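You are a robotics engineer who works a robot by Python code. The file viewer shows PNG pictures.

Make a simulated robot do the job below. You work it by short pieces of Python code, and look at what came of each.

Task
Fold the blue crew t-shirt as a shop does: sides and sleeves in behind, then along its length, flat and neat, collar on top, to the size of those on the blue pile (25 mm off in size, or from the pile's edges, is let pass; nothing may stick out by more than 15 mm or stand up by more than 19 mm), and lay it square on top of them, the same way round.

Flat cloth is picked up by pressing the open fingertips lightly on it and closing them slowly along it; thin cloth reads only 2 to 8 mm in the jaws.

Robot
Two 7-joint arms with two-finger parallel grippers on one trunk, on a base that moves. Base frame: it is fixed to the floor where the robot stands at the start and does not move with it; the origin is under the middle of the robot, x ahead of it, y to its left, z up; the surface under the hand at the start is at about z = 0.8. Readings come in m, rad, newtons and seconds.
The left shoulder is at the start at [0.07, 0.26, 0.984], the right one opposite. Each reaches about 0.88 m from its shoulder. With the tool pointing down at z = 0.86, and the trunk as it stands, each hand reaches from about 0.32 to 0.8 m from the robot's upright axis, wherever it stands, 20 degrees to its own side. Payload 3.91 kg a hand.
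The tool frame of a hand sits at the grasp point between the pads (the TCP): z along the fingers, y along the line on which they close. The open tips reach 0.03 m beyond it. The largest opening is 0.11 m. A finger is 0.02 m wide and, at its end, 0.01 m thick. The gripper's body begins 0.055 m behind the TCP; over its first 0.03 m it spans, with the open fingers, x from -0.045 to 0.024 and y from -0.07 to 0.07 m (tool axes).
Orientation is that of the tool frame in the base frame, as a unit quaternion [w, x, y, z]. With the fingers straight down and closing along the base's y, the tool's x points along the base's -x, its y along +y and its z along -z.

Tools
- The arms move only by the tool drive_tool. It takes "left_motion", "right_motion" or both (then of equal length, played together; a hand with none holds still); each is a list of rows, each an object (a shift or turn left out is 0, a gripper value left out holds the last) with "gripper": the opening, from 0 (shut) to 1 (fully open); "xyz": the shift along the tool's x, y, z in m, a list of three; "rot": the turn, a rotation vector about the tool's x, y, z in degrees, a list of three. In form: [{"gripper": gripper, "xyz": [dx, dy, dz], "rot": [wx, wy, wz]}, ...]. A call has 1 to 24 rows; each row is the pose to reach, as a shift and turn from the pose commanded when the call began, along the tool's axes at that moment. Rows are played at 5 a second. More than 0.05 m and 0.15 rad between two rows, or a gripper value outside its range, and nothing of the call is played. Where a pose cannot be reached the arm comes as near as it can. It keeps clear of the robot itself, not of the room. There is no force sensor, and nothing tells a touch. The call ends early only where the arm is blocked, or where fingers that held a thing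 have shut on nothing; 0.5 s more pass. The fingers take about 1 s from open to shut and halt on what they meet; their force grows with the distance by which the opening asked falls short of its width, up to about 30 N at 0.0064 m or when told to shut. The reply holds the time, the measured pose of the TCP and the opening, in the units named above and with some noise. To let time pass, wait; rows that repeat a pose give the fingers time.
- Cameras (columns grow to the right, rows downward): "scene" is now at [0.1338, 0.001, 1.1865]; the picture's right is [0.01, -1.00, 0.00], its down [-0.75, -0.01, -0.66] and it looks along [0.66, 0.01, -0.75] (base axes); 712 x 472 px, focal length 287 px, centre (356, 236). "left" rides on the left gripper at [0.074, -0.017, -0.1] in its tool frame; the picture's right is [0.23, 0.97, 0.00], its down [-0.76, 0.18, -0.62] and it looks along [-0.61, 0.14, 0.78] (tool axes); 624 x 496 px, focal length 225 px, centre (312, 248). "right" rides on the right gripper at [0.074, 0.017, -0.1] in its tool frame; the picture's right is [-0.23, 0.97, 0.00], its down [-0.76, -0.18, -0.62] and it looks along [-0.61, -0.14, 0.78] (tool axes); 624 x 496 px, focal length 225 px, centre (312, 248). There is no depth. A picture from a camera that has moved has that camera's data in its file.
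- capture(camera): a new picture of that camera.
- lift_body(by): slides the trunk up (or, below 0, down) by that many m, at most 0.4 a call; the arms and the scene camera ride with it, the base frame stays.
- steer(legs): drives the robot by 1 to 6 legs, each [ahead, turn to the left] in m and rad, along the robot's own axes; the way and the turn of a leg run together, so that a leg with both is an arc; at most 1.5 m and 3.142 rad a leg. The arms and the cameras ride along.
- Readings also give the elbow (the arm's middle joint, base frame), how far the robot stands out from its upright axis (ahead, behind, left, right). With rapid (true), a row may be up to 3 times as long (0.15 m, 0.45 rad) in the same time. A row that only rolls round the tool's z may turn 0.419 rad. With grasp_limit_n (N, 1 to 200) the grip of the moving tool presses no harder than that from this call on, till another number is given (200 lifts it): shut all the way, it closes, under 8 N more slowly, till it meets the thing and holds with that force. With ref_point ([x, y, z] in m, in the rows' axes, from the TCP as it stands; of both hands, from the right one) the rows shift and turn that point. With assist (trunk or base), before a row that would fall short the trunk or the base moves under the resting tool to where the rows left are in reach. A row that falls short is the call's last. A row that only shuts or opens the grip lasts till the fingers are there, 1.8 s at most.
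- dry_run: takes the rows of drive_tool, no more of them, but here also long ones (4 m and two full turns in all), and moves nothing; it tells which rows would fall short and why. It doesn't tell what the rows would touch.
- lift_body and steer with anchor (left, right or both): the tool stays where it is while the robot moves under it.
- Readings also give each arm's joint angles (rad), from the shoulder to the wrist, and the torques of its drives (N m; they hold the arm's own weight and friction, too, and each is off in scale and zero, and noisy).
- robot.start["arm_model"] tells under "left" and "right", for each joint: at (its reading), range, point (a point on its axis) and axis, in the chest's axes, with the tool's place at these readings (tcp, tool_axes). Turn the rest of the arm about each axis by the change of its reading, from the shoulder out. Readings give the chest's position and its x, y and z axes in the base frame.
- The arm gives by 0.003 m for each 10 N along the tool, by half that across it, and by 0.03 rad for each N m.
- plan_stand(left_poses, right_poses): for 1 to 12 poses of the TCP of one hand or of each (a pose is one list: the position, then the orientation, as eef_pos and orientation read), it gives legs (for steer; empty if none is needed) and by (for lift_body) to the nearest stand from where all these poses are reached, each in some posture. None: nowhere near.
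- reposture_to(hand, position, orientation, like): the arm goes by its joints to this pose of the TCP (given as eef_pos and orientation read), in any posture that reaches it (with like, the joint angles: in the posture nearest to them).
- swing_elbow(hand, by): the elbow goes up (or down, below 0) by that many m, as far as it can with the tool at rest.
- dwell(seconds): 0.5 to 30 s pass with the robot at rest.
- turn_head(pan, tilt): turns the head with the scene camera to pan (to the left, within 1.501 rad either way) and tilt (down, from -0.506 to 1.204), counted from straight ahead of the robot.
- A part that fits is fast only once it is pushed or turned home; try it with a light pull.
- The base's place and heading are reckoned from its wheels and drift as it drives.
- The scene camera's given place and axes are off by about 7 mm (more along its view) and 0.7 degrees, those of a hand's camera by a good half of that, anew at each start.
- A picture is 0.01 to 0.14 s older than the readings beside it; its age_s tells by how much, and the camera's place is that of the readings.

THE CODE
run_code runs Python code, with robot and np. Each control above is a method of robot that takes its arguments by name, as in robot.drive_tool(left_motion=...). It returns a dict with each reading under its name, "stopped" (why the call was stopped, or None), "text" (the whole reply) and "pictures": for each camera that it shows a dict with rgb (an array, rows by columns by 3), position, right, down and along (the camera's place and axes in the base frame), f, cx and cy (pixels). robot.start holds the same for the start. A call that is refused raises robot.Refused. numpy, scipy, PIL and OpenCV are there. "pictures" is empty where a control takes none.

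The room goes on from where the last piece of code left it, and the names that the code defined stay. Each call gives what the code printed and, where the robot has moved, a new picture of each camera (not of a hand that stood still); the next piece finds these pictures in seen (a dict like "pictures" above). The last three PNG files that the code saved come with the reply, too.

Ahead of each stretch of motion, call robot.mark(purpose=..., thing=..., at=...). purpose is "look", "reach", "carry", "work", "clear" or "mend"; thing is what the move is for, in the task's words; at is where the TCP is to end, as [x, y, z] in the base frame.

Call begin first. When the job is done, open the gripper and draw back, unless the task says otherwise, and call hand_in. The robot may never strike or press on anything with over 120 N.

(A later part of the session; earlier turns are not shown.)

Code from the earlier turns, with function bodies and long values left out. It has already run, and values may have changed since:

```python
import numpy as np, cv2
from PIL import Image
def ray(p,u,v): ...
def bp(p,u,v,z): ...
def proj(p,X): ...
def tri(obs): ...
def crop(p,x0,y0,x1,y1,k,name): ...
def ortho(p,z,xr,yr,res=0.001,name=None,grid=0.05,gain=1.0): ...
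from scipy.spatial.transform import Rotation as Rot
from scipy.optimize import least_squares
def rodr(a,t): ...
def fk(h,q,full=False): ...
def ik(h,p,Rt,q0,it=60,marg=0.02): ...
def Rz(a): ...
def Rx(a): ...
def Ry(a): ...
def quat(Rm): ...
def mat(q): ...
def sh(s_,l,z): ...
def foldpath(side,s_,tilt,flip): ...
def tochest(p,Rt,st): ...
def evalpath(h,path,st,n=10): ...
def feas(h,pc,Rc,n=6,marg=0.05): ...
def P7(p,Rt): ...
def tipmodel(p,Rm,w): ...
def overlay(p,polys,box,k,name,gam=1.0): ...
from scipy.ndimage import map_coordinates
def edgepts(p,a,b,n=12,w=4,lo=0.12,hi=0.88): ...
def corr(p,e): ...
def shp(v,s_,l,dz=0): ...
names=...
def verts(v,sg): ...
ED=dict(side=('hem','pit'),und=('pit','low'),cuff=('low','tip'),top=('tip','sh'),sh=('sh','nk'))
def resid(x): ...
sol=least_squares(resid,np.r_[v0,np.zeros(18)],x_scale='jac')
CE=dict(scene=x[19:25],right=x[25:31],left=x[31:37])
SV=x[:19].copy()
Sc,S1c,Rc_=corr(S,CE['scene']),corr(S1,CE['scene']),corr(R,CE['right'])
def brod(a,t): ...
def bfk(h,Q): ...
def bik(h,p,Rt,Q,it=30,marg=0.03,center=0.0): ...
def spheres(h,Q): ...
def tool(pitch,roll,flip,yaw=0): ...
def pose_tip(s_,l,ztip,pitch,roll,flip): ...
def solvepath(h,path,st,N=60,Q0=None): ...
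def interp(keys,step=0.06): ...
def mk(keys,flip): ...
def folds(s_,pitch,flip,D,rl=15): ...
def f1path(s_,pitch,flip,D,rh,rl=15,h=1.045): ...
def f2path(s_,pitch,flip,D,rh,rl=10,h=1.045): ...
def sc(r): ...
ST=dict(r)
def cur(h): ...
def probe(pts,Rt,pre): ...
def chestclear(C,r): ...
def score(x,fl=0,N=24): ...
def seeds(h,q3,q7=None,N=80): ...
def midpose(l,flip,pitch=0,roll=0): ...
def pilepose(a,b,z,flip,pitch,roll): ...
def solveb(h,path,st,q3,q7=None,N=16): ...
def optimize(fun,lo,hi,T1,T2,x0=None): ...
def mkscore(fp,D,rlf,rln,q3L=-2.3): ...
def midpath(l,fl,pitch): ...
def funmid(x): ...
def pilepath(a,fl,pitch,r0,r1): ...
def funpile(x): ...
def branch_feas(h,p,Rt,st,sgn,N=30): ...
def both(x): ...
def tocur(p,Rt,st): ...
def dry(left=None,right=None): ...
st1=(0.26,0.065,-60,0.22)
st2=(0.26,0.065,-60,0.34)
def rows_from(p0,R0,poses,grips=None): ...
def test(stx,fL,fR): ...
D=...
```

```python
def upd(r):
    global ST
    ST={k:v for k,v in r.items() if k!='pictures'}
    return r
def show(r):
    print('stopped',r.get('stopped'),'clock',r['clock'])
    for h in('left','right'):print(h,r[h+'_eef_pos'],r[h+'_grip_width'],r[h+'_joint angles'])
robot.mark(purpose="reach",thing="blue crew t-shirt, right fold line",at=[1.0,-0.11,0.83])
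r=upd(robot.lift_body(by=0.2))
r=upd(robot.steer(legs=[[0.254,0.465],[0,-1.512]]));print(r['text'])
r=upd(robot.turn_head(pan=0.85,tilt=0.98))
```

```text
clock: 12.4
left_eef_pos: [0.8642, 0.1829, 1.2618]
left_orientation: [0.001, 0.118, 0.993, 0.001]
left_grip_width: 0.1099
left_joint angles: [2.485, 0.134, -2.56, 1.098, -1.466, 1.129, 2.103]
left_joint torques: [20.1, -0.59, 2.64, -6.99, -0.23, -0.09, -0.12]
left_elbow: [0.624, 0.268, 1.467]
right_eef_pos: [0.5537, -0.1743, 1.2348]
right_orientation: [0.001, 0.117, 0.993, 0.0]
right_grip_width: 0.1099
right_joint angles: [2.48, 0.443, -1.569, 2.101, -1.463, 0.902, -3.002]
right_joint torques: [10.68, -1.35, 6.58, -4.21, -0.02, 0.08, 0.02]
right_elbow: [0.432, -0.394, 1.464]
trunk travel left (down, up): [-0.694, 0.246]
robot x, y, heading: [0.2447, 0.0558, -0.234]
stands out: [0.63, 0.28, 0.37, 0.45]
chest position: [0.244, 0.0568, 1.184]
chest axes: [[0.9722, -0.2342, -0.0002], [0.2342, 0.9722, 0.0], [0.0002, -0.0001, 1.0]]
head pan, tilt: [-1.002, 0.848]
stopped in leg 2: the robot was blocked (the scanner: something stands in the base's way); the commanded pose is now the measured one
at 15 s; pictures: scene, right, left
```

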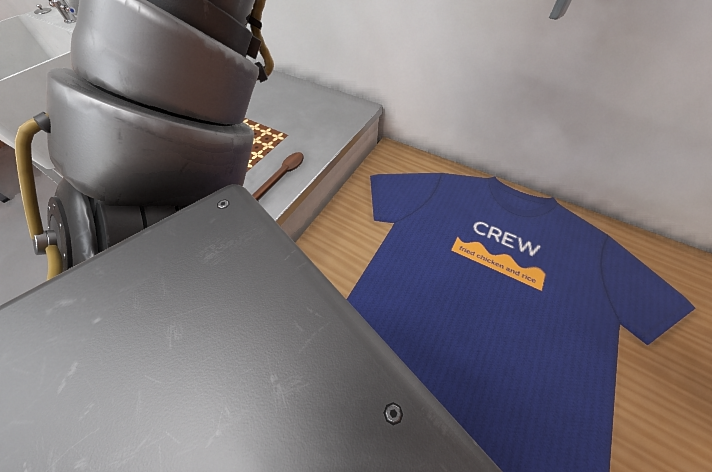

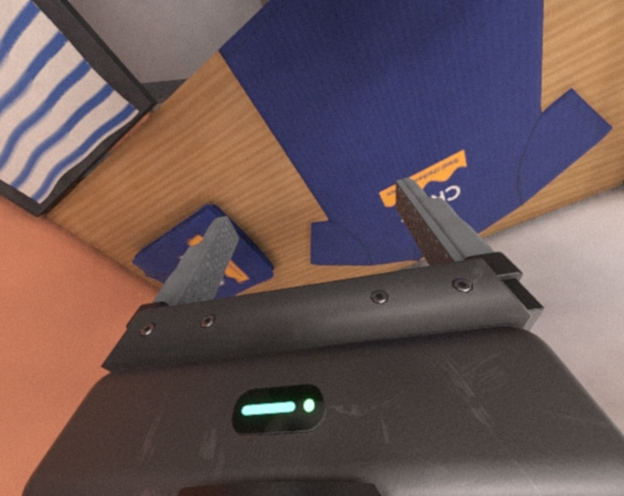

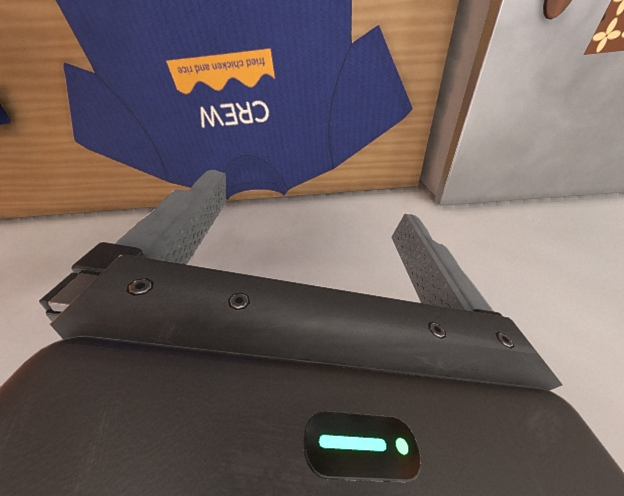

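```python
a=overlay(Sc,[],(260,410,450,472),6,None,0.6);b=overlay(Rc_,[],(245,0,435,70),6,None,0.6)
Image.fromarray(np.vstack([a,b])).save('c1.png')
for z in (0.05,0.15,0.25,0.35):
    pts=np.array([bp(Sc,u,v,z)[:2] for u,v in((272,471),(300,441),(355,424),(410,441),(437,471))]);print(z,np.round(np.linalg.norm(pts,axis=1),3),np.round(np.degrees(np.arctan2(pts[:,1],pts[:,0]))))
    pts=np.array([bp(Rc_,u,v,z)[:2] for u,v in((258,2),(280,34),(335,57),(390,38),(416,2))]);print('  R',np.round(np.linalg.norm(pts,axis=1),3),np.round(np.degrees(np.arctan2(pts[:,1],pts[:,0]))))
def C(name,p=None):return corr(seen[name] if p is None else p,CE[name])
V1={k:C(k) for k in('scene','left','right')}
def outline(v):
    a=verts(v,1);b=verts(v,-1);o=['hem','pit','low','tip','sh','nk','col'];return np.array([a[k] for k in o]+[b[k] for k in o[::-1]])
Image.fromarray(overlay(V1['left'],[outline(SV)],(0,0,624,260),2,None)).save('c2.png')
Image.fromarray(overlay(V1['right'],[outline(SV)],(100,0,624,300),2,None)).save('c3.png')
```

```text
0.05 [0.308 0.308 0.299 0.31  0.309] [ 55.  35.   0. -35. -54.]
  R [0.279 0.278 0.277 0.309 0.311] [-73. -52.  -9.  30.  51.]
0.15 [0.287 0.29  0.285 0.293 0.289] [ 53.  34.   0. -34. -52.]
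  R [0.273 0.278 0.279 0.297 0.29 ] [-69. -50. -10.  26.  45.]
0.25 [0.267 0.273 0.27  0.276 0.27 ] [ 51.  32.  -0. -32. -50.]
  R [0.269 0.279 0.281 0.288 0.273] [-64. -47. -12.  21.  39.]
0.35 [0.248 0.256 0.256 0.259 0.251] [ 48.  30.  -0. -31. -48.]
  R [0.267 0.281 0.284 0.281 0.259] [-59. -44. -14.  16.  32.]
at 15 s; pictures: c1.png, c2.png, c3.png
```

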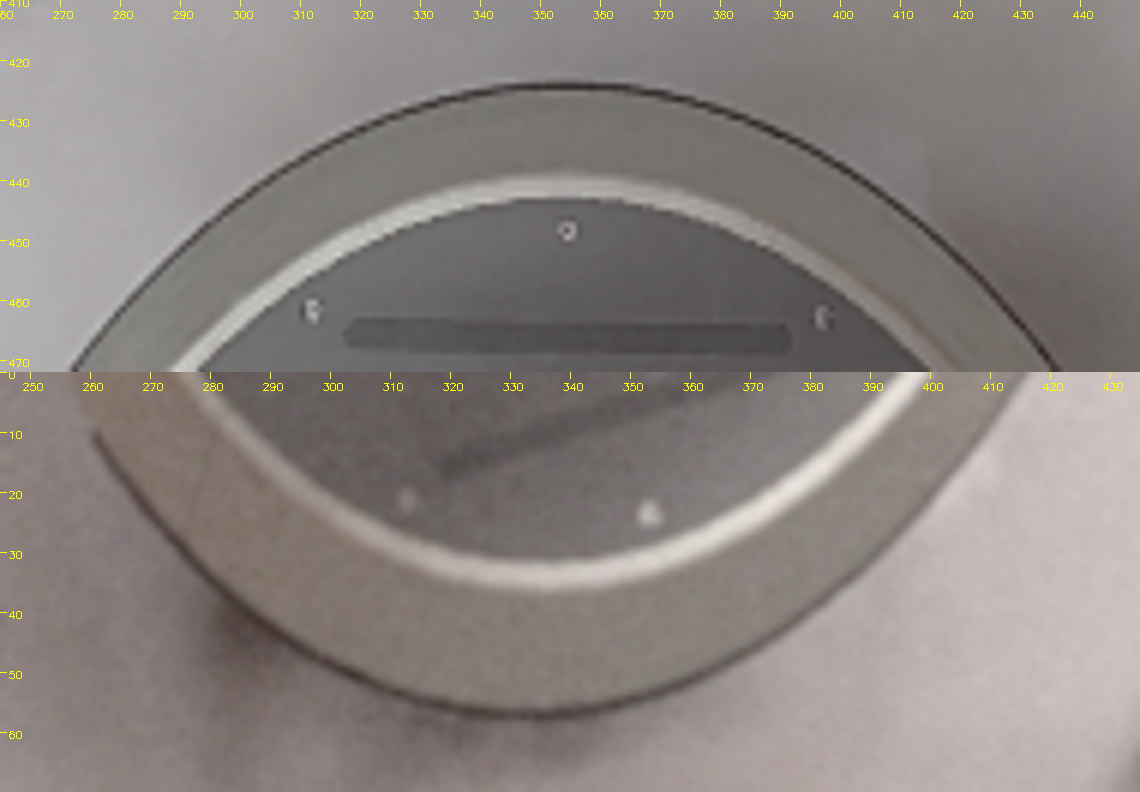

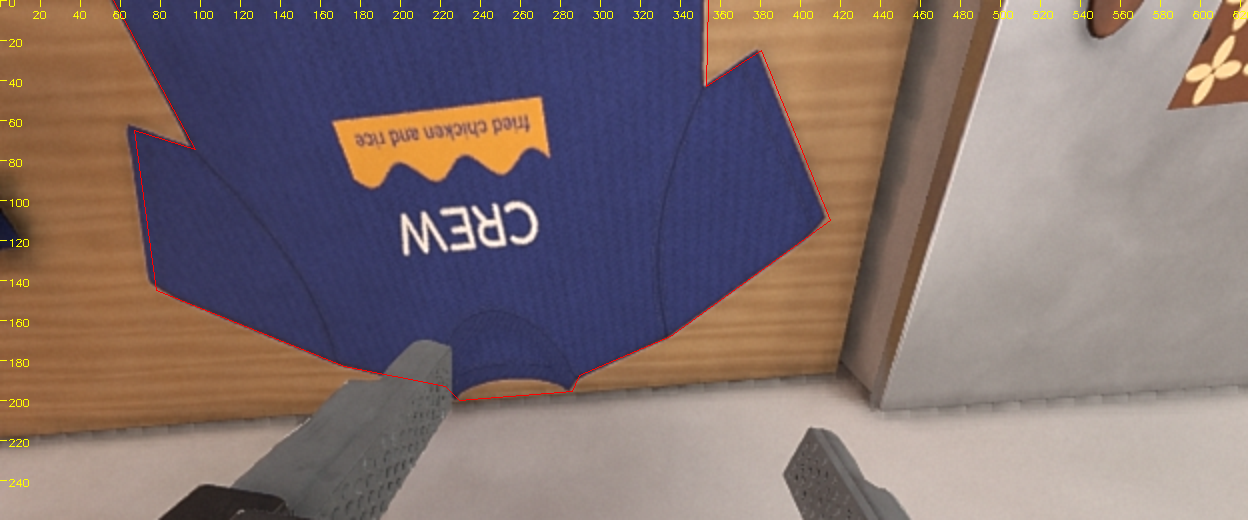

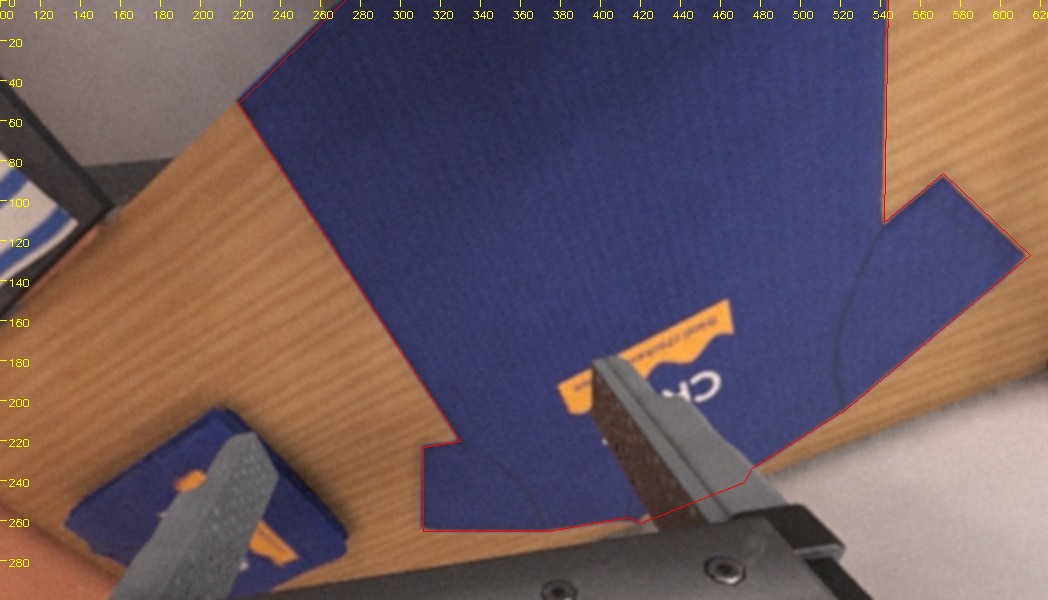

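```python
for b in ((0.25,0.025,-60),(0.245,0.025,-62),(0.25,0.01,-60)):
  for D in (0.24,0.27):
    for pf,re in ((20,0),(24,0),(24,8)):
        print(b,D,pf,re,'f1',test((*b,0.2),f1path(0.625,pf,1,D,-30,re),f1path(0.03,3,0,D,22,15)))
    print(b,D,'f2',test((*b,0.32),f2path(0.625,20,1,D,-15,15),f2path(0.03,3,0,D,0,8)))
```

```text
(0.25, 0.025, -60) 0.24 20 0 f1 every row is in reach
(0.25, 0.025, -60) 0.24 24 0 f1 every row is in reach
(0.25, 0.025, -60) 0.24 24 8 f1 left hand would fall short: row 15 (row 15: joint 3 at its end (1 is at the shoulder); short by 0.004 m and 0.0 rad; another postu
(0.25, 0.025, -60) 0.24 f2 right hand would fall short: row 16 (row 16: the arm would meet the robot's body; short by 0.014 m and 0.0 rad; the last pose is i
(0.25, 0.025, -60) 0.27 20 0 f1 every row is in reach
(0.25, 0.025, -60) 0.27 24 0 f1 every row is in reach
(0.25, 0.025, -60) 0.27 24 8 f1 left hand would fall short: row 15 (row 15: joint 3 at its end (1 is at the shoulder); short by 0.026 m and 0.052 rad; another pos
(0.25, 0.025, -60) 0.27 f2 every row is in reach
(0.245, 0.025, -62) 0.24 20 0 f1 every row is in reach
(0.245, 0.025, -62) 0.24 24 0 f1 every row is in reach
(0.245, 0.025, -62) 0.24 24 8 f1 every row is in reach
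(0.245, 0.025, -62) 0.24 f2 right hand would fall short: row 3, 16 (row 3: joint 2, 5 at its end (1 is at the shoulder); short by 0.006 m and 0.052 rad; the l
(0.245, 0.025, -62) 0.27 20 0 f1 every row is in reach
(0.245, 0.025, -62) 0.27 24 0 f1 every row is in reach
(0.245, 0.025, -62) 0.27 24 8 f1 left hand would fall short: row 15 (row 15: joint 3 at its end (1 is at the shoulder); short by 0.02 m and 0.035 rad; another post
(0.245, 0.025, -62) 0.27 f2 every row is in reach
(0.25, 0.01, -60) 0.24 20 0 f1 every row is in reach
(0.25, 0.01, -60) 0.24 24 0 f1 every row is in reach
(0.25, 0.01, -60) 0.24 24 8 f1 every row is in reach
(0.25, 0.01, -60) 0.24 f2 right hand would fall short: row 3, 4, 16 (row 3: joint 2, 5 at its end (1 is at the shoulder); short by 0.029 m and 0.279 rad; th
(0.25, 0.01, -60) 0.27 20 0 f1 every row is in reach
(0.25, 0.01, -60) 0.27 24 0 f1 every row is in reach
(0.25, 0.01, -60) 0.27 24 8 f1 left hand would fall short: row 15 (row 15: joint 3 at its end (1 is at the shoulder); short by 0.015 m and 0.035 rad; another pos
(0.25, 0.01, -60) 0.27 f2 every row is in reach
at 15 s; pictures: scene
```

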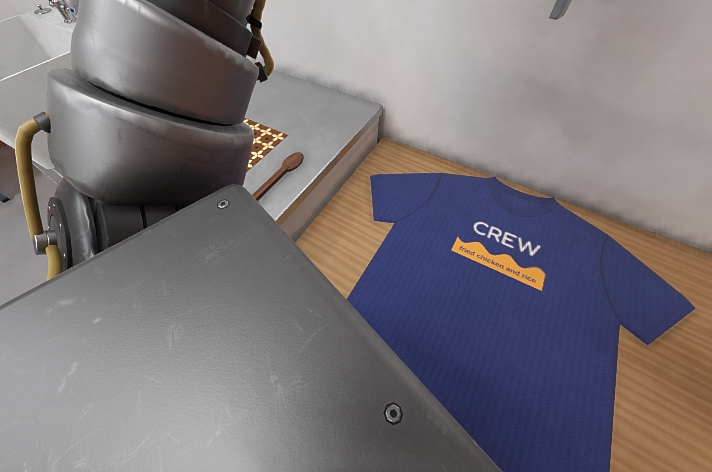

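```python
def arc_to(x,y,h,tx,ty):
    d=np.hypot(tx-x,ty-y);a=(np.arctan2(ty-y,tx-x)-h+np.pi)%(2*np.pi)-np.pi
    return [float(d*a/np.sin(a) if abs(a)>1e-6 else d),float(2*a)],h+2*a
x,y,h=ST['robot x, y, heading'];b=0.07
leg,h2=arc_to(x-b*np.cos(h),y-b*np.sin(h),h,0.25,0.025)
legs=[[-b,0],leg,[0,float(np.radians(-60)-h2)]];print(legs)
r=upd(robot.steer(legs=legs));print(r['text'])
```

```text
[[-0.07, 0], [0.08876475064117788, -0.6698504375443619], [0, -0.14334711365223574]]
clock: 18.8
left_eef_pos: [0.7611, -0.3473, 1.262]
left_orientation: [0.001, 0.51, 0.86, -0.001]
left_grip_width: 0.1099
left_joint angles: [2.487, 0.134, -2.559, 1.098, -1.468, 1.127, 2.103]
left_joint torques: [19.7, -0.49, 2.79, -7.45, -0.04, -0.05, -0.09]
left_elbow: [0.662, -0.114, 1.467]
right_eef_pos: [0.2876, -0.358, 1.2351]
right_orientation: [0.0, 0.509, 0.861, -0.001]
right_grip_width: 0.1099
right_joint angles: [2.48, 0.445, -1.567, 2.103, -1.463, 0.902, -3.002]
right_joint torques: [10.42, -1.71, 6.63, -4.2, -0.01, 0.06, -0.06]
right_elbow: [0.042, -0.4159, 1.464]
trunk travel left (down, up): [-0.694, 0.246]
robot x, y, heading: [0.2477, 0.0297, -1.069]
stands out: [0.62, 0.28, 0.37, 0.45]
chest position: [0.2511, 0.0267, 1.184]
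chest axes: [[0.4802, -0.8772, 0.0], [0.8772, 0.4802, -0.001], [0.0009, 0.0005, 1.0]]
head pan, tilt: [0.852, 0.977]
at 19 s; pictures: scene, right, left
```

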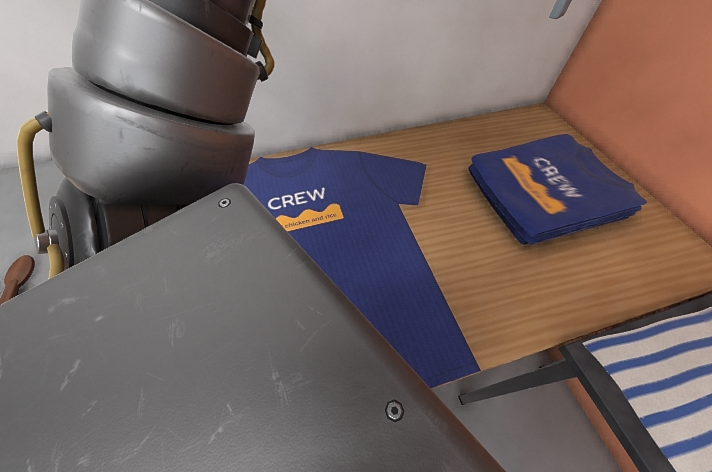

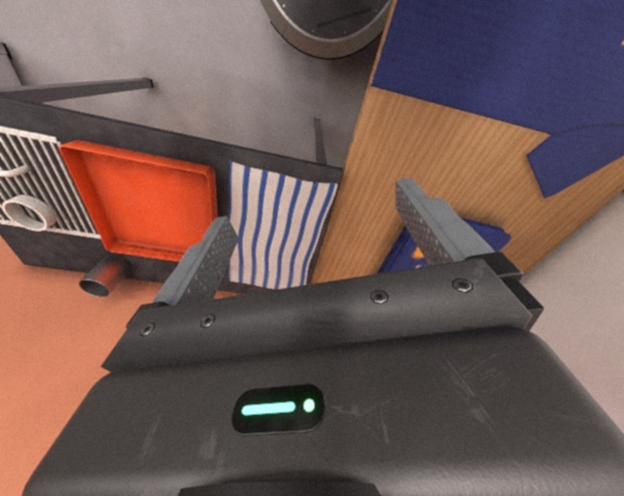

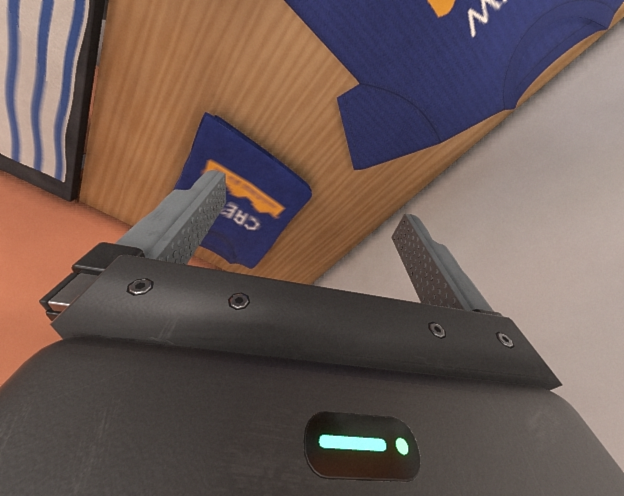

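```python
def grab(name,n=3):
    ps=[robot.capture(camera=name)['pictures'][name] for _ in range(n)]
    p=dict(ps[-1]);p['rgb']=np.mean([q['rgb'].astype(float) for q in ps],0).round().astype(np.uint8)
    for k in('position','right','down','along'):p[k]=np.mean([q[k] for q in ps],0)
    return p
RAW2={k:grab(k) for k in('scene','left','right')};V2={k:corr(RAW2[k],CE[k]) for k in RAW2}
def gam(p,g=0.65):
    q=dict(p);q['rgb']=(255*(p['rgb']/255.)**g).astype(np.uint8);return q
a=overlay(V2['left'],[outline(SV)],(160,0,624,280),2,None,0.7);b=overlay(V2['scene'],[outline(SV)],(226,100,690,400),2,None,0.7)
Image.fromarray(np.vstack([a,b])).save('c1.png')
ortho(gam(V2['left']),0.853,(0.55,1.0),(-0.88,-0.42),res=0.0006,name='o.png',grid=0.025)
ortho(gam(V2['scene']),0.853,(0.55,1.0),(-0.88,-0.42),res=0.0006,name='o2.png',grid=0.025)
```

```text
at 19 s; pictures: c1.png, o.png, o2.png
```

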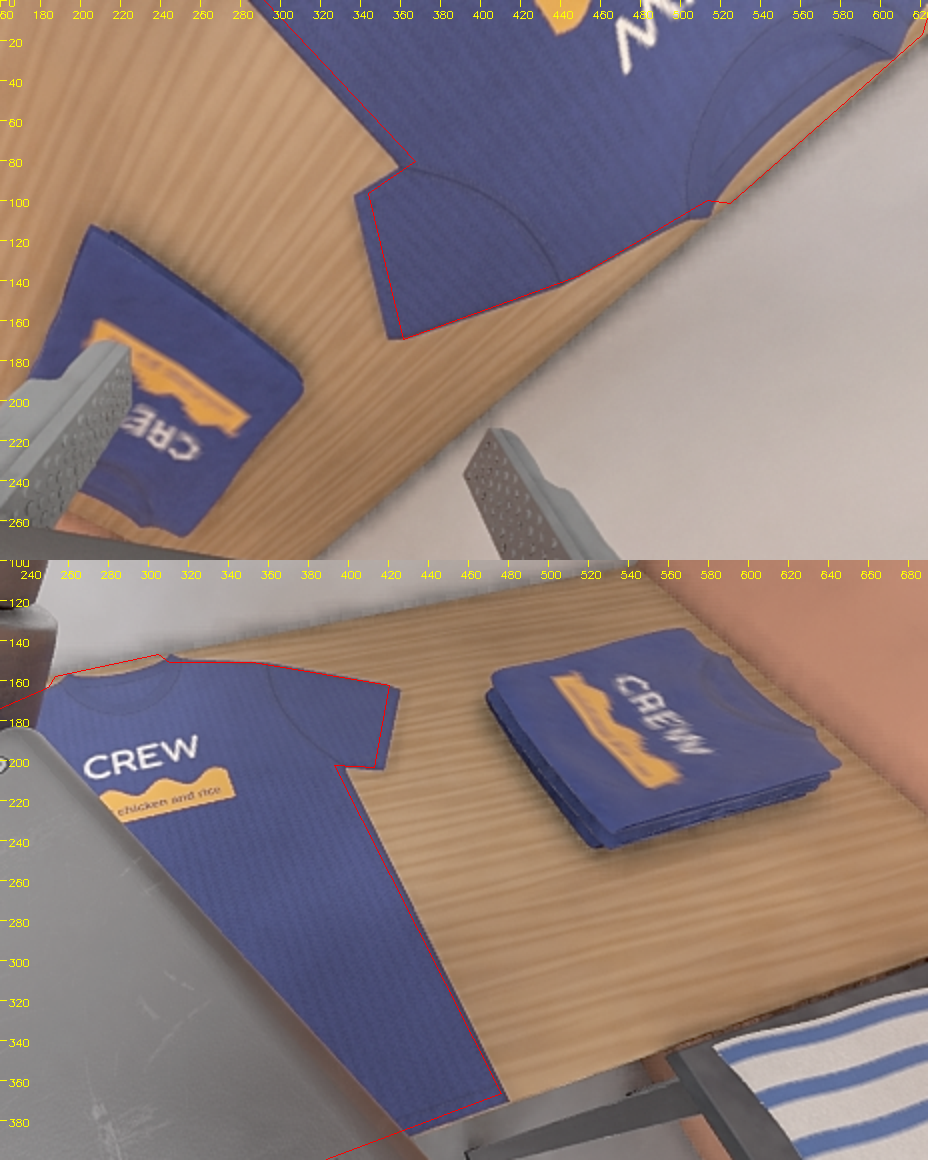

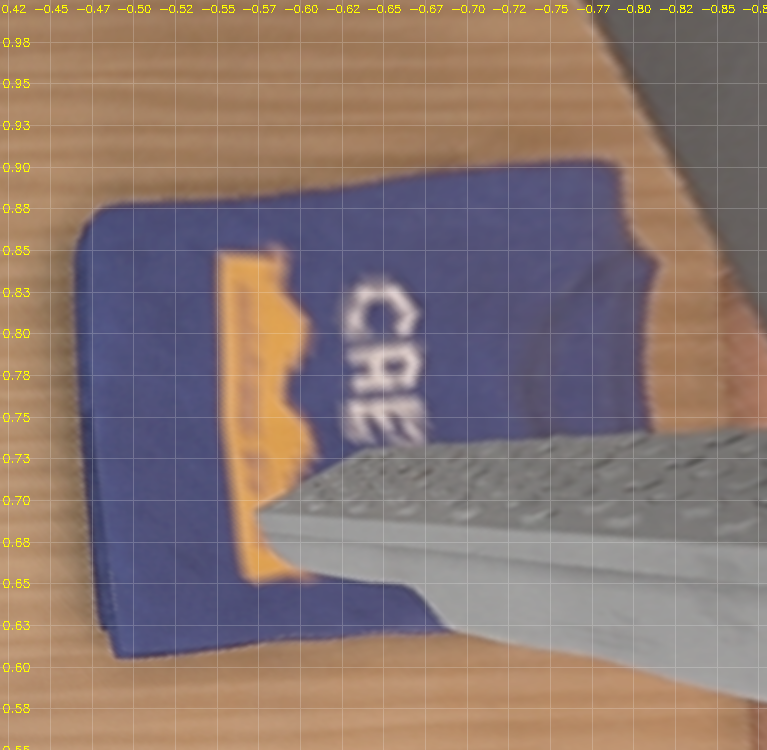

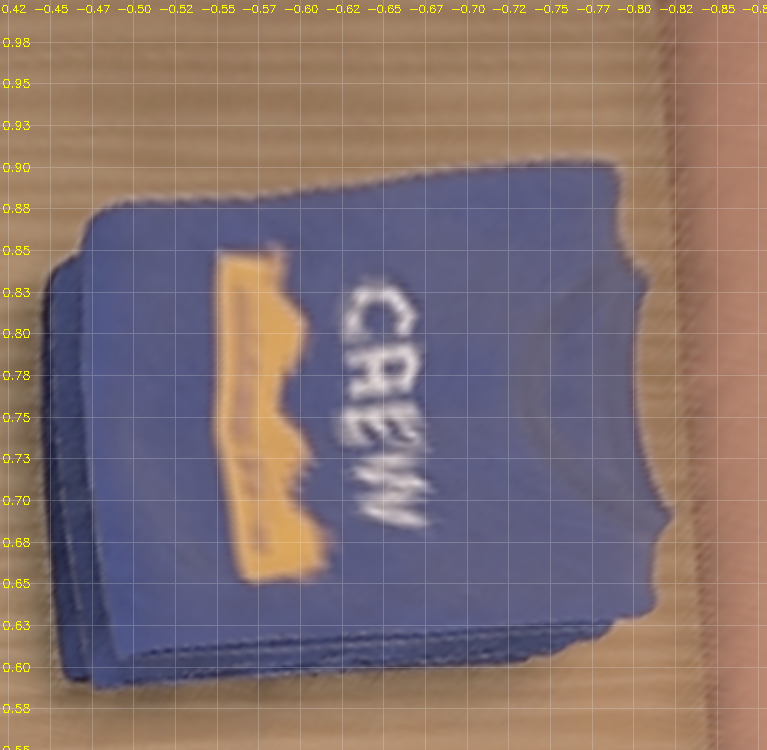

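```python
def autoedges(p,v,w=8):
    img=p['rgb'].astype(float);f=img[...,2]-img[...,0];H,W=f.shape;out=[]
    V={1:verts(v,1),-1:verts(v,-1)}
    segs=[('hem',V[1]['hem'],V[-1]['hem'])]+[(k+('L' if sg==1 else 'R'),V[sg][a],V[sg][b]) for k,(a,b) in ED.items() for sg in(1,-1)]
    for k,A,B in segs:
        pts=[];n=max(4,int(np.linalg.norm(A-B)/0.025))
        for t in np.linspace(0.2,0.8,n) if n<8 else np.linspace(0.06,0.94,n):
            X=A+(B-A)*t
            if (X-p['position'])@p['along']<0.05:continue
            c=proj(p,X);d=proj(p,X+(B-A)*0.01)-c;d/=np.linalg.norm(d);nn=np.array([-d[1],d[0]])
            good=True
            for ww in(w,3):
                if not(ww+2<c[0]<W-ww-2 and ww+2<c[1]<H-ww-2):good=False;break
                ss=np.arange(-ww,ww+.01,0.1);P=c+ss[:,None]*nn
                vv=np.mean([map_coordinates(f,[P[:,1]+j*d[1]-.5,P[:,0]+j*d[0]-.5],order=1) for j in(-1,0,1)],0)
                a0,a1=vv[:8].mean(),vv[-8:].mean()
                if min(a0,a1)>-45 or max(a0,a1)<25:good=False;break
                c=c+nn*(ww-np.clip((vv-a0)/(a1-a0),0,1).mean()*2*ww)
            if good:pts.append(c)
        if pts:out.append((k,np.array(pts)))
    return out
def drift(p,d):
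    Rm=Rz(d[2]);q=dict(p);c=np.array([0.25,0,0]);q['position']=Rm@(np.array(p['position'])-c)+c+[d[0],d[1],0]
    for k in('right','down','along'):q[k]=Rm@np.array(p[k])
    return q
RAW1={k:corr(V1[k],np.zeros(6)) for k in V1}
def uncorr(q,e):
    Rn=np.array([q['right'],q['down'],q['along']]).T;Rc=Rn@Rot.from_rotvec(e[3:6]).as_matrix().T
    p=dict(q);p['position']=q['position']-Rc@e[:3];p['right'],p['down'],p['along']=Rc.T;return p
RAW1={k:uncorr(V1[k],CE[k]) for k in V1}
EX=[(i,k,RW[k],autoedges(corr(RW[k],CE[k]),SV)) for i,RW in enumerate((RAW1,RAW2)) for k in RW]
print([(i,k,sum(len(e) for _,e in E_)) for i,k,_,E_ in EX])
OFF=dict(scene=19,right=25,left=31)
def resid2(x):
    out=list(resid(x[:37]));v=x[:19];V={1:verts(v,1),-1:verts(v,-1)}
    for i,c,p,E_ in EX:
        q=drift(corr(p,x[OFF[c]:OFF[c]+6]),x[37+3*i:40+3*i])
        for k,e in E_:
            if k=='hem':A,B=V[1]['hem'],V[-1]['hem']
            else:
                sg=1 if k[-1]=='L' else -1;A,B=[V[sg][n] for n in ED[k[:-1]]]
            a,b=proj(q,A),proj(q,B);d=(b-a)/np.linalg.norm(b-a);out+=list(((e-a)@np.array([-d[1],d[0]]))/1.2)
    return np.array(out)
sol2=least_squares(resid2,np.r_[sol.x,np.zeros(6)],x_scale='jac',loss='soft_l1');x=sol2.x
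sd=np.sqrt(np.diag(np.linalg.inv(sol2.jac.T@sol2.jac)))
print({n:(round(a,4),round(b,4)) for n,a,b in zip(names,x.tolist(),sd.tolist())})
np.set_printoptions(precision=4);print(x[19:37].reshape(3,6),x[37:],np.sqrt(np.mean(sol2.fun**2)))
CE=dict(scene=x[19:25],right=x[25:31],left=x[31:37]);SV=x[:19].copy();d=x[40:43]
c=np.array([0.25,0,0]);o=Rz(-d[2])@(np.array([SV[0]-d[0],SV[1]-d[1],0])-c)+c
SV[0],SV[1],SV[2]=o[0],o[1],SV[2]-d[2];O=o;YAW=SV[2];print(O,YAW)
V2={k:corr(RAW2[k],CE[k]) for k in RAW2}
a=overlay(V2['left'],[outline(SV)],(160,0,624,280),2,None,0.7);b=overlay(V2['scene'],[outline(SV)],(226,100,690,400),2,None,0.7)
Image.fromarray(np.vstack([a,b])).save('c1.png')
```

```text
[(0, 'scene', 62), (0, 'left', 44), (0, 'right', 66), (1, 'scene', 34), (1, 'left', 21), (1, 'right', 23)]
{'ox': (0.3718, 0.0007), 'oy': (-0.0323, 0.0005), 'yaw': (5.2729, 0.0991), 'z': (0.7996, 0.001), 'hw': (0.2482, 0.0007), 'pit_s': (0.4165, 0.0016), 'pit_l': (0.2489, 0.0006), 'low_s': (0.3967, 0.0013), 'low_l': (0.2973, 0.0009), 'tip_s': (0.5351, 0.0015), 'tip_l': (0.3843, 0.001), 'sh_s': (0.6437, 0.0025), 'sh_l': (0.2113, 0.0035), 'nk_s': (0.6872, 0.0023), 'nk_l': (0.09, 0.001), 'pr_s': (0.4117, 0.0013), 'pr_l': (0.1012, 0.0007), 'col_s': (0.7058, 0.0034), 'col_l': (0.0775, 0.0012)}
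[[ 0.0073  0.0007  0.0029  0.0025 -0.0005  0.002 ]
 [ 0.0007  0.0012 -0.0015 -0.0034  0.0025  0.0007]
 [-0.0034  0.0024  0.0084 -0.0061  0.0041 -0.0077]] [ 0.002  -0.0008  0.3917  0.0021 -0.0002  1.3012] 0.3002383710404871
[ 0.3689 -0.0347  0.    ] 3.9717385494256954
at 19 s; pictures: c1.png
```

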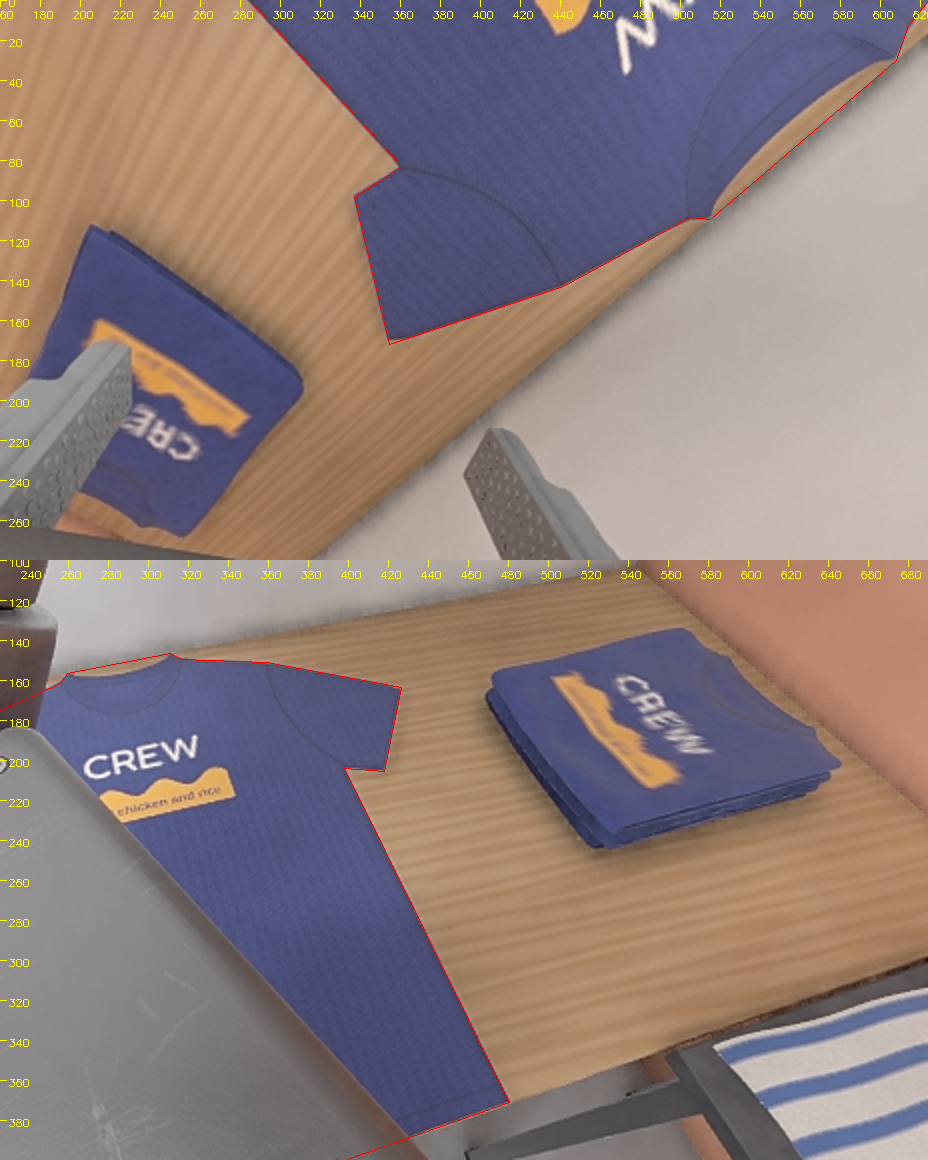

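```python
from scipy.spatial.transform import Slerp
CMD={h:cur(h) for h in('left','right')}
def play(left=None,right=None,gl=None,gr=None,check=True,**kw):
    n=max(len(a) for a in(left,right) if a is not None);nch=int(np.ceil(n/24));cuts=np.linspace(0,n,nch+1).round().astype(int)
    for a,b in zip(cuts[:-1],cuts[1:]):
        args={}
        for h,ps,g in(('left',left,gl),('right',right,gr)):
            if ps is not None:args[h+'_motion']=rows_from(*CMD[h],ps[a:b],None if g is None else g[a:b])
        if check:
            t=robot.dry_run(**args)['text']
            if 'every row' not in t:print('DRY:',t);return None
        r=upd(robot.drive_tool(**args,**kw))
        if r['stopped']:
            print('STOPPED',r['stopped']);CMD.update({h:cur(h) for h in CMD});return r
        for h,ps in(('left',left),('right',right)):
            if ps is not None:CMD[h]=ps[b-1]
    return r
def err():
    for h in CMD:
        p,Rm=cur(h);print(h,'err mm',np.round((p-CMD[h][0])*1000,1),'deg',np.round(Rot.from_matrix(Rm@CMD[h][1].T).as_rotvec(degrees=True),1),'w',ST[h+'_grip_width'],'q',ST[h+'_joint angles'],'tau',ST[h+'_joint torques'])
def ease(n,a=0.2):
    t=(np.arange(n)+0.5)/n;v=np.minimum(1,np.minimum(t,1-t)/a+0.15);return np.cumsum(v)/v.sum()
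def spin(h,pT,RT,yawdeg,n,bulge=(0,0,0)):
    p0,R0=CMD[h];Rr=Rot.from_matrix((Rz(yawdeg)@R0).T@RT).as_rotvec();out=[]
    for k in ease(n,0.08):
        out.append((p0+(pT-p0)*k+np.array(bulge)*np.sin(np.pi*k),Rz(yawdeg*k)@R0@Rot.from_rotvec(Rr*k).as_matrix()))
    return out
LF=0.138;SF=0.635;SN=0.025;PF=20;PN=3
tL=pose_tip(SF,-LF,0.85,PF,0,1);tR=pose_tip(SN,-LF,0.85,PN,0,0)
hd=np.degrees(np.arctan2(ST['chest axes'][0][1],ST['chest axes'][0][0]));dy=YAW-hd;print(hd,dy)
n=40
pl=spin('left',*tL,dy-180,n,(-0.03,0,0));pr=spin('right',*tR,dy-360,n,(0.02,-0.03,0))
print(dry(pl[3::4],pr[3::4]))
robot.mark(purpose="reach",thing="blue crew t-shirt, right fold line",at=[float(v) for v in pose_tip(SF,-LF,0.8,PF,0,1)[0]])
g=list(np.linspace(1,0.5,n))
r=play(pl,pr,g,g);err()
```

```text
-61.30266210377634 65.27440065320204
every row is in reach
left err mm [-0.2  0.4  0.1] deg [-0.  -0.2  0.1] w 0.0551 q [1.857, 1.101, -2.217, 1.634, -1.204, -0.248, 0.086] tau [16.63, -5.42, 7.28, -2.37, -0.03, -0.35, -0.23]
right err mm [-0.1 -0.8  0.1] deg [-0.3 -0.3  0. ] w 0.0551 q [1.785, -0.356, -1.894, 2.258, -1.131, -0.145, 2.995] tau [11.86, 2.4, 8.44, 0.65, 0.04, 0.08, 0.01]
at 28 s; pictures: scene, right, left
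```

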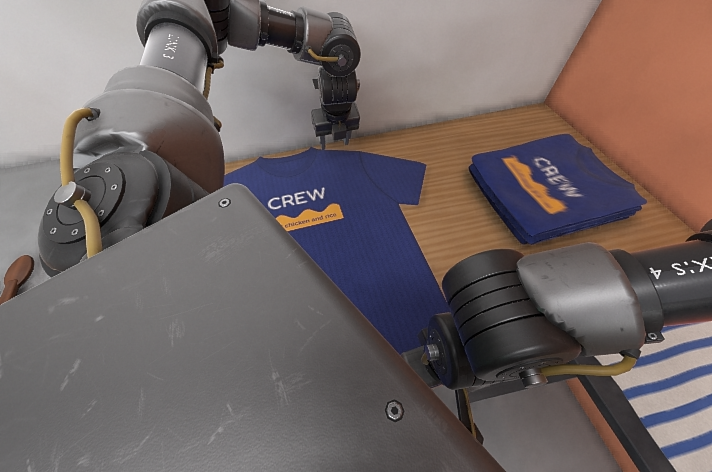

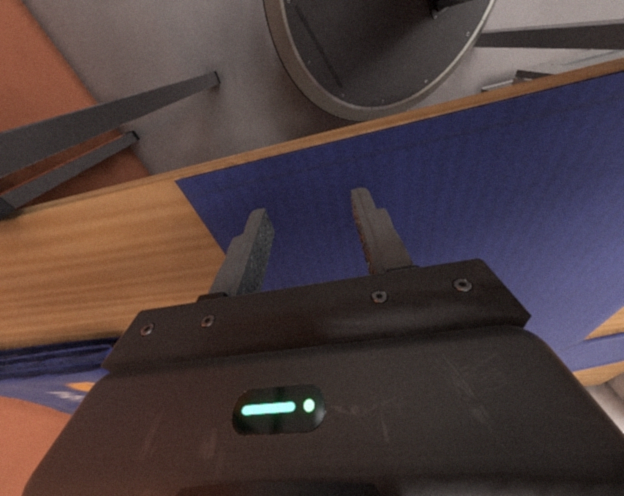

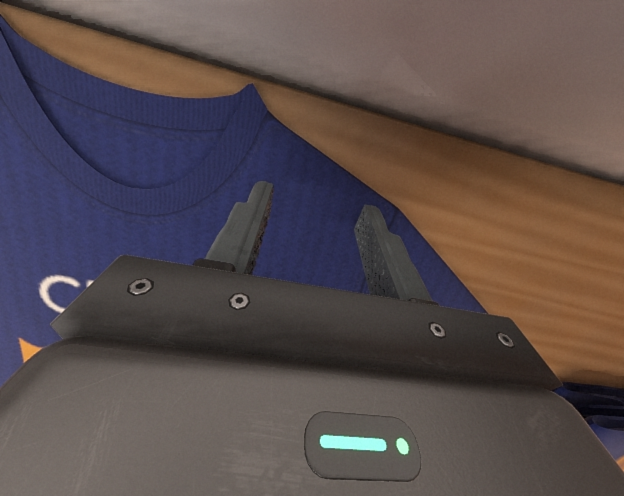

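```python
def orthoF(p,z,sr,lr,res=0.001,name=None,grid=0.02,g=0.7,marks=(),frame=None):
    o,yw=(O,YAW) if frame is None else frame
    ss=np.arange(sr[1],sr[0],-res)-res/2;ls=np.arange(lr[1],lr[0],-res)-res/2
    A,B=np.meshgrid(ss,ls,indexing='ij');P=np.stack([A,B,np.zeros_like(A)],-1)@Rz(yw).T+np.array([o[0],o[1],z])
    uv=proj(p,P).astype(np.float32);a=cv2.remap(gam(p,g)['rgb'],uv[...,0]-0.5,uv[...,1]-0.5,cv2.INTER_CUBIC)
    a[((P-p['position'])@p['along'])<0.01]=0
    b=a.copy()
    gs=np.arange(np.ceil(sr[0]/grid)*grid,sr[1],grid);gl=np.arange(np.ceil(lr[0]/grid)*grid,lr[1],grid)
    for x in gs:r_=int(round((sr[1]-x)/res));cv2.line(b,(0,r_),(b.shape[1],r_),(255,255,255),1)
    for y in gl:c=int(round((lr[1]-y)/res));cv2.line(b,(c,0),(c,b.shape[0]),(255,255,255),1)
    b=(0.88*a+0.12*b).astype(np.uint8)
    k=max(1,int(np.ceil(36*res/grid)))
    for x in gs:r_=int(round((sr[1]-x)/res));cv2.putText(b,'%d'%round(x*1000),(2,r_+4),0,0.35,(255,255,0),1)
    for y in gl[::k]:c=int(round((lr[1]-y)/res));cv2.putText(b,'%d'%round(y*1000),(c-14,12),0,0.35,(255,255,0),1)
    for pl_ in marks:
        q=np.array([[(lr[1]-l)/res,(sr[1]-s_)/res] for s_,l in pl_]).round().astype(np.int32);cv2.polylines(b,[q],True,(255,0,0),1)
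    if name:Image.fromarray(b).save(name)
    return b
def toS(X):return (np.asarray(X)-O)@Rz(YAW)
OL=[toS(X)[:2] for X in outline(SV)]
def pads(s_,l,w):return [[(s_+a,l+sg*(w/2+b)) for a,b in((.01,0),(.01,.01),(-.01,.01),(-.01,0))] for sg in(1,-1)]
V={k:C(k,grab(k)) for k in('left','right')}
a=orthoF(V['left'],0.80,(0.55,0.75),(-0.3,0.12),0.0004,marks=[OL]+pads(SF,-LF,0.055))
b=orthoF(V['right'],0.80,(-0.04,0.12),(-0.3,0.12),0.0004,marks=[OL]+pads(SN,-LF,0.055))
Image.fromarray(np.vstack([a,b])).save('o.png')
D=0.27
print(dry(f1path(SF,PF,1,D,-30,0),f1path(SN,PN,0,D,22,15)))
```

```text
left hand would fall short: row 12 (row 12: joint 3 at its end (1 is at the shoulder); short by 0.009 m and 0.017 rad; another posture of the arm reaches the last pose; with assist the robot looks for a place from which the rows are in reach)
at 28 s; pictures: scene, o.png
```

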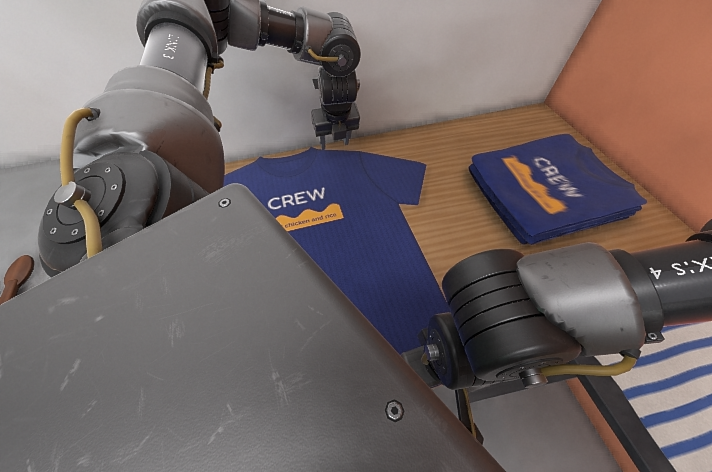

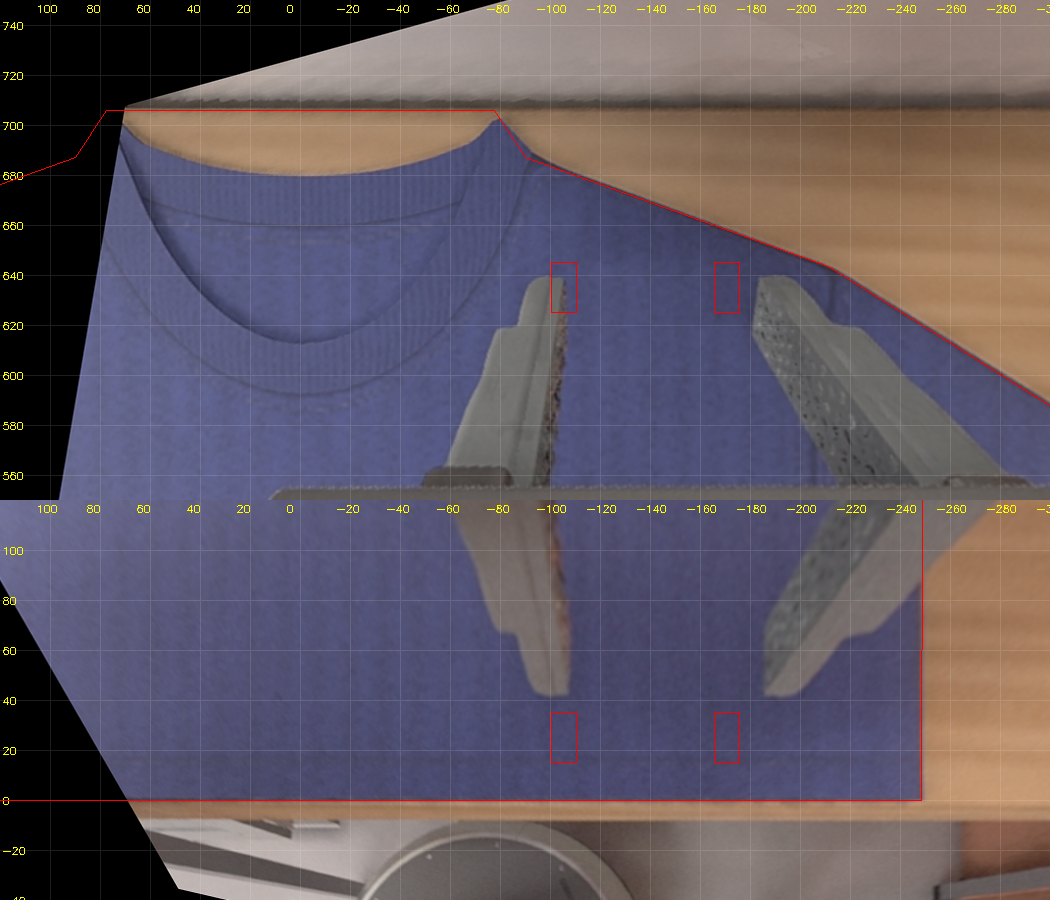

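```python
def low(s_,l,z,pitch,roll,flip):return pose_tip(s_,l,z+0.01*abs(np.sin(np.radians(pitch))),pitch,roll,flip)
zs=[0.835,0.82,0.81,0.804,0.801,0.799,0.799]
r=play([low(SF,-LF,z,PF,0,1) for z in zs],[low(SN,-LF,z,PN,0,0) for z in zs]);err()
```

```text
left err mm [-0.6 -0.2  3.4] deg [-0.1 -0.3  0.1] w 0.0551 q [1.691, 1.087, -2.154, 1.574, -1.112, -0.3, 0.056] tau [13.86, -2.85, 5.88, -1.85, 0.11, 0.2, -0.04]
right err mm [ 0.1 -0.8  3.1] deg [-0.2 -0.4  0.1] w 0.0551 q [1.609, -0.356, -1.981, 2.175, -1.185, -0.262, 2.911] tau [9.93, 0.25, 6.11, 1.53, 0.24, 0.53, 0.07]
at 29 s; pictures: scene, right, left
```

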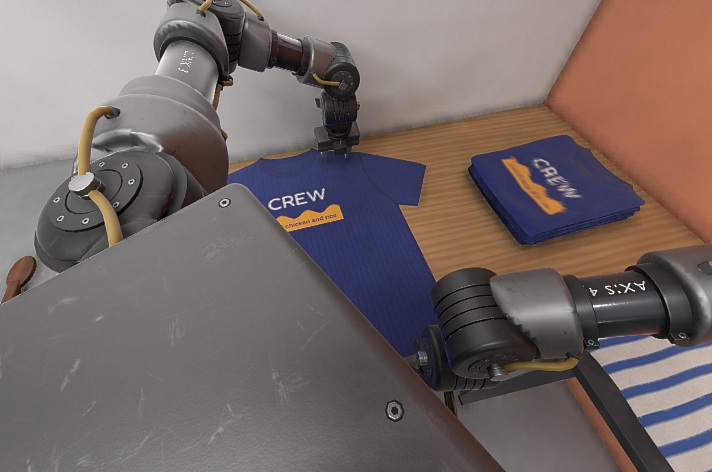

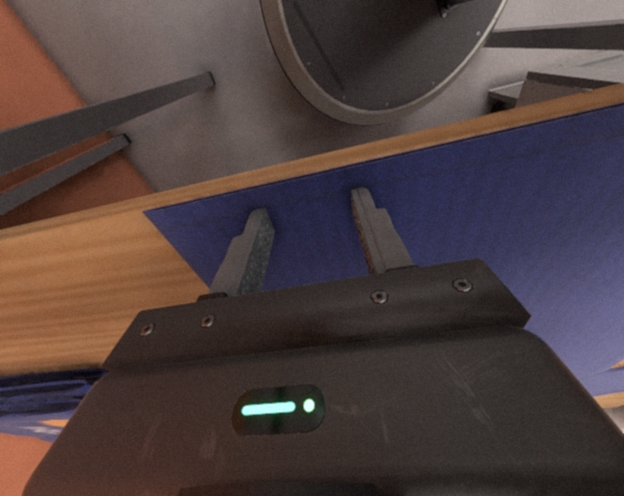

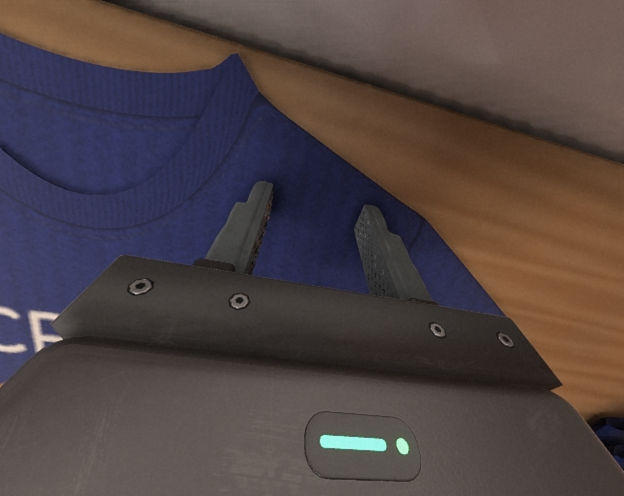

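```python
ws=[0.05,0.045,0.04,0.035,0.03,0.025,0.02,0.015,0.0,0.0]
g=[w/0.11 for w in ws]
r=play([low(SF,-LF,0.8005,PF,0,1)]*len(ws),[low(SN,-LF,0.8005,PN,0,0)]*len(ws),g,g);err()
V={k:C(k,grab(k)) for k in('left','right')}
a=overlay(V['right'],[],(200,130,420,290),5,None,0.6);b=overlay(V['left'],[],(200,110,420,270),5,None,0.6)
Image.fromarray(a).save('c1.png');Image.fromarray(b).save('c2.png')
```

```text
left err mm [-0.8  0.2  2.1] deg [ 0.1 -0.2  0. ] w 0.0058 q [1.693, 1.087, -2.152, 1.574, -1.119, -0.297, 0.054] tau [15.51, -3.04, 5.99, -2.68, -0.04, -0.15, -0.11]
right err mm [ 0.8 -0.3  1.7] deg [ 0.  -0.1  0. ] w 0.0055 q [1.607, -0.354, -1.977, 2.171, -1.185, -0.255, 2.908] tau [10.74, -0.01, 6.54, 1.01, 0.02, 0.07, -0.01]
at 43 s; pictures: scene, right, left, c1.png, c2.png
```

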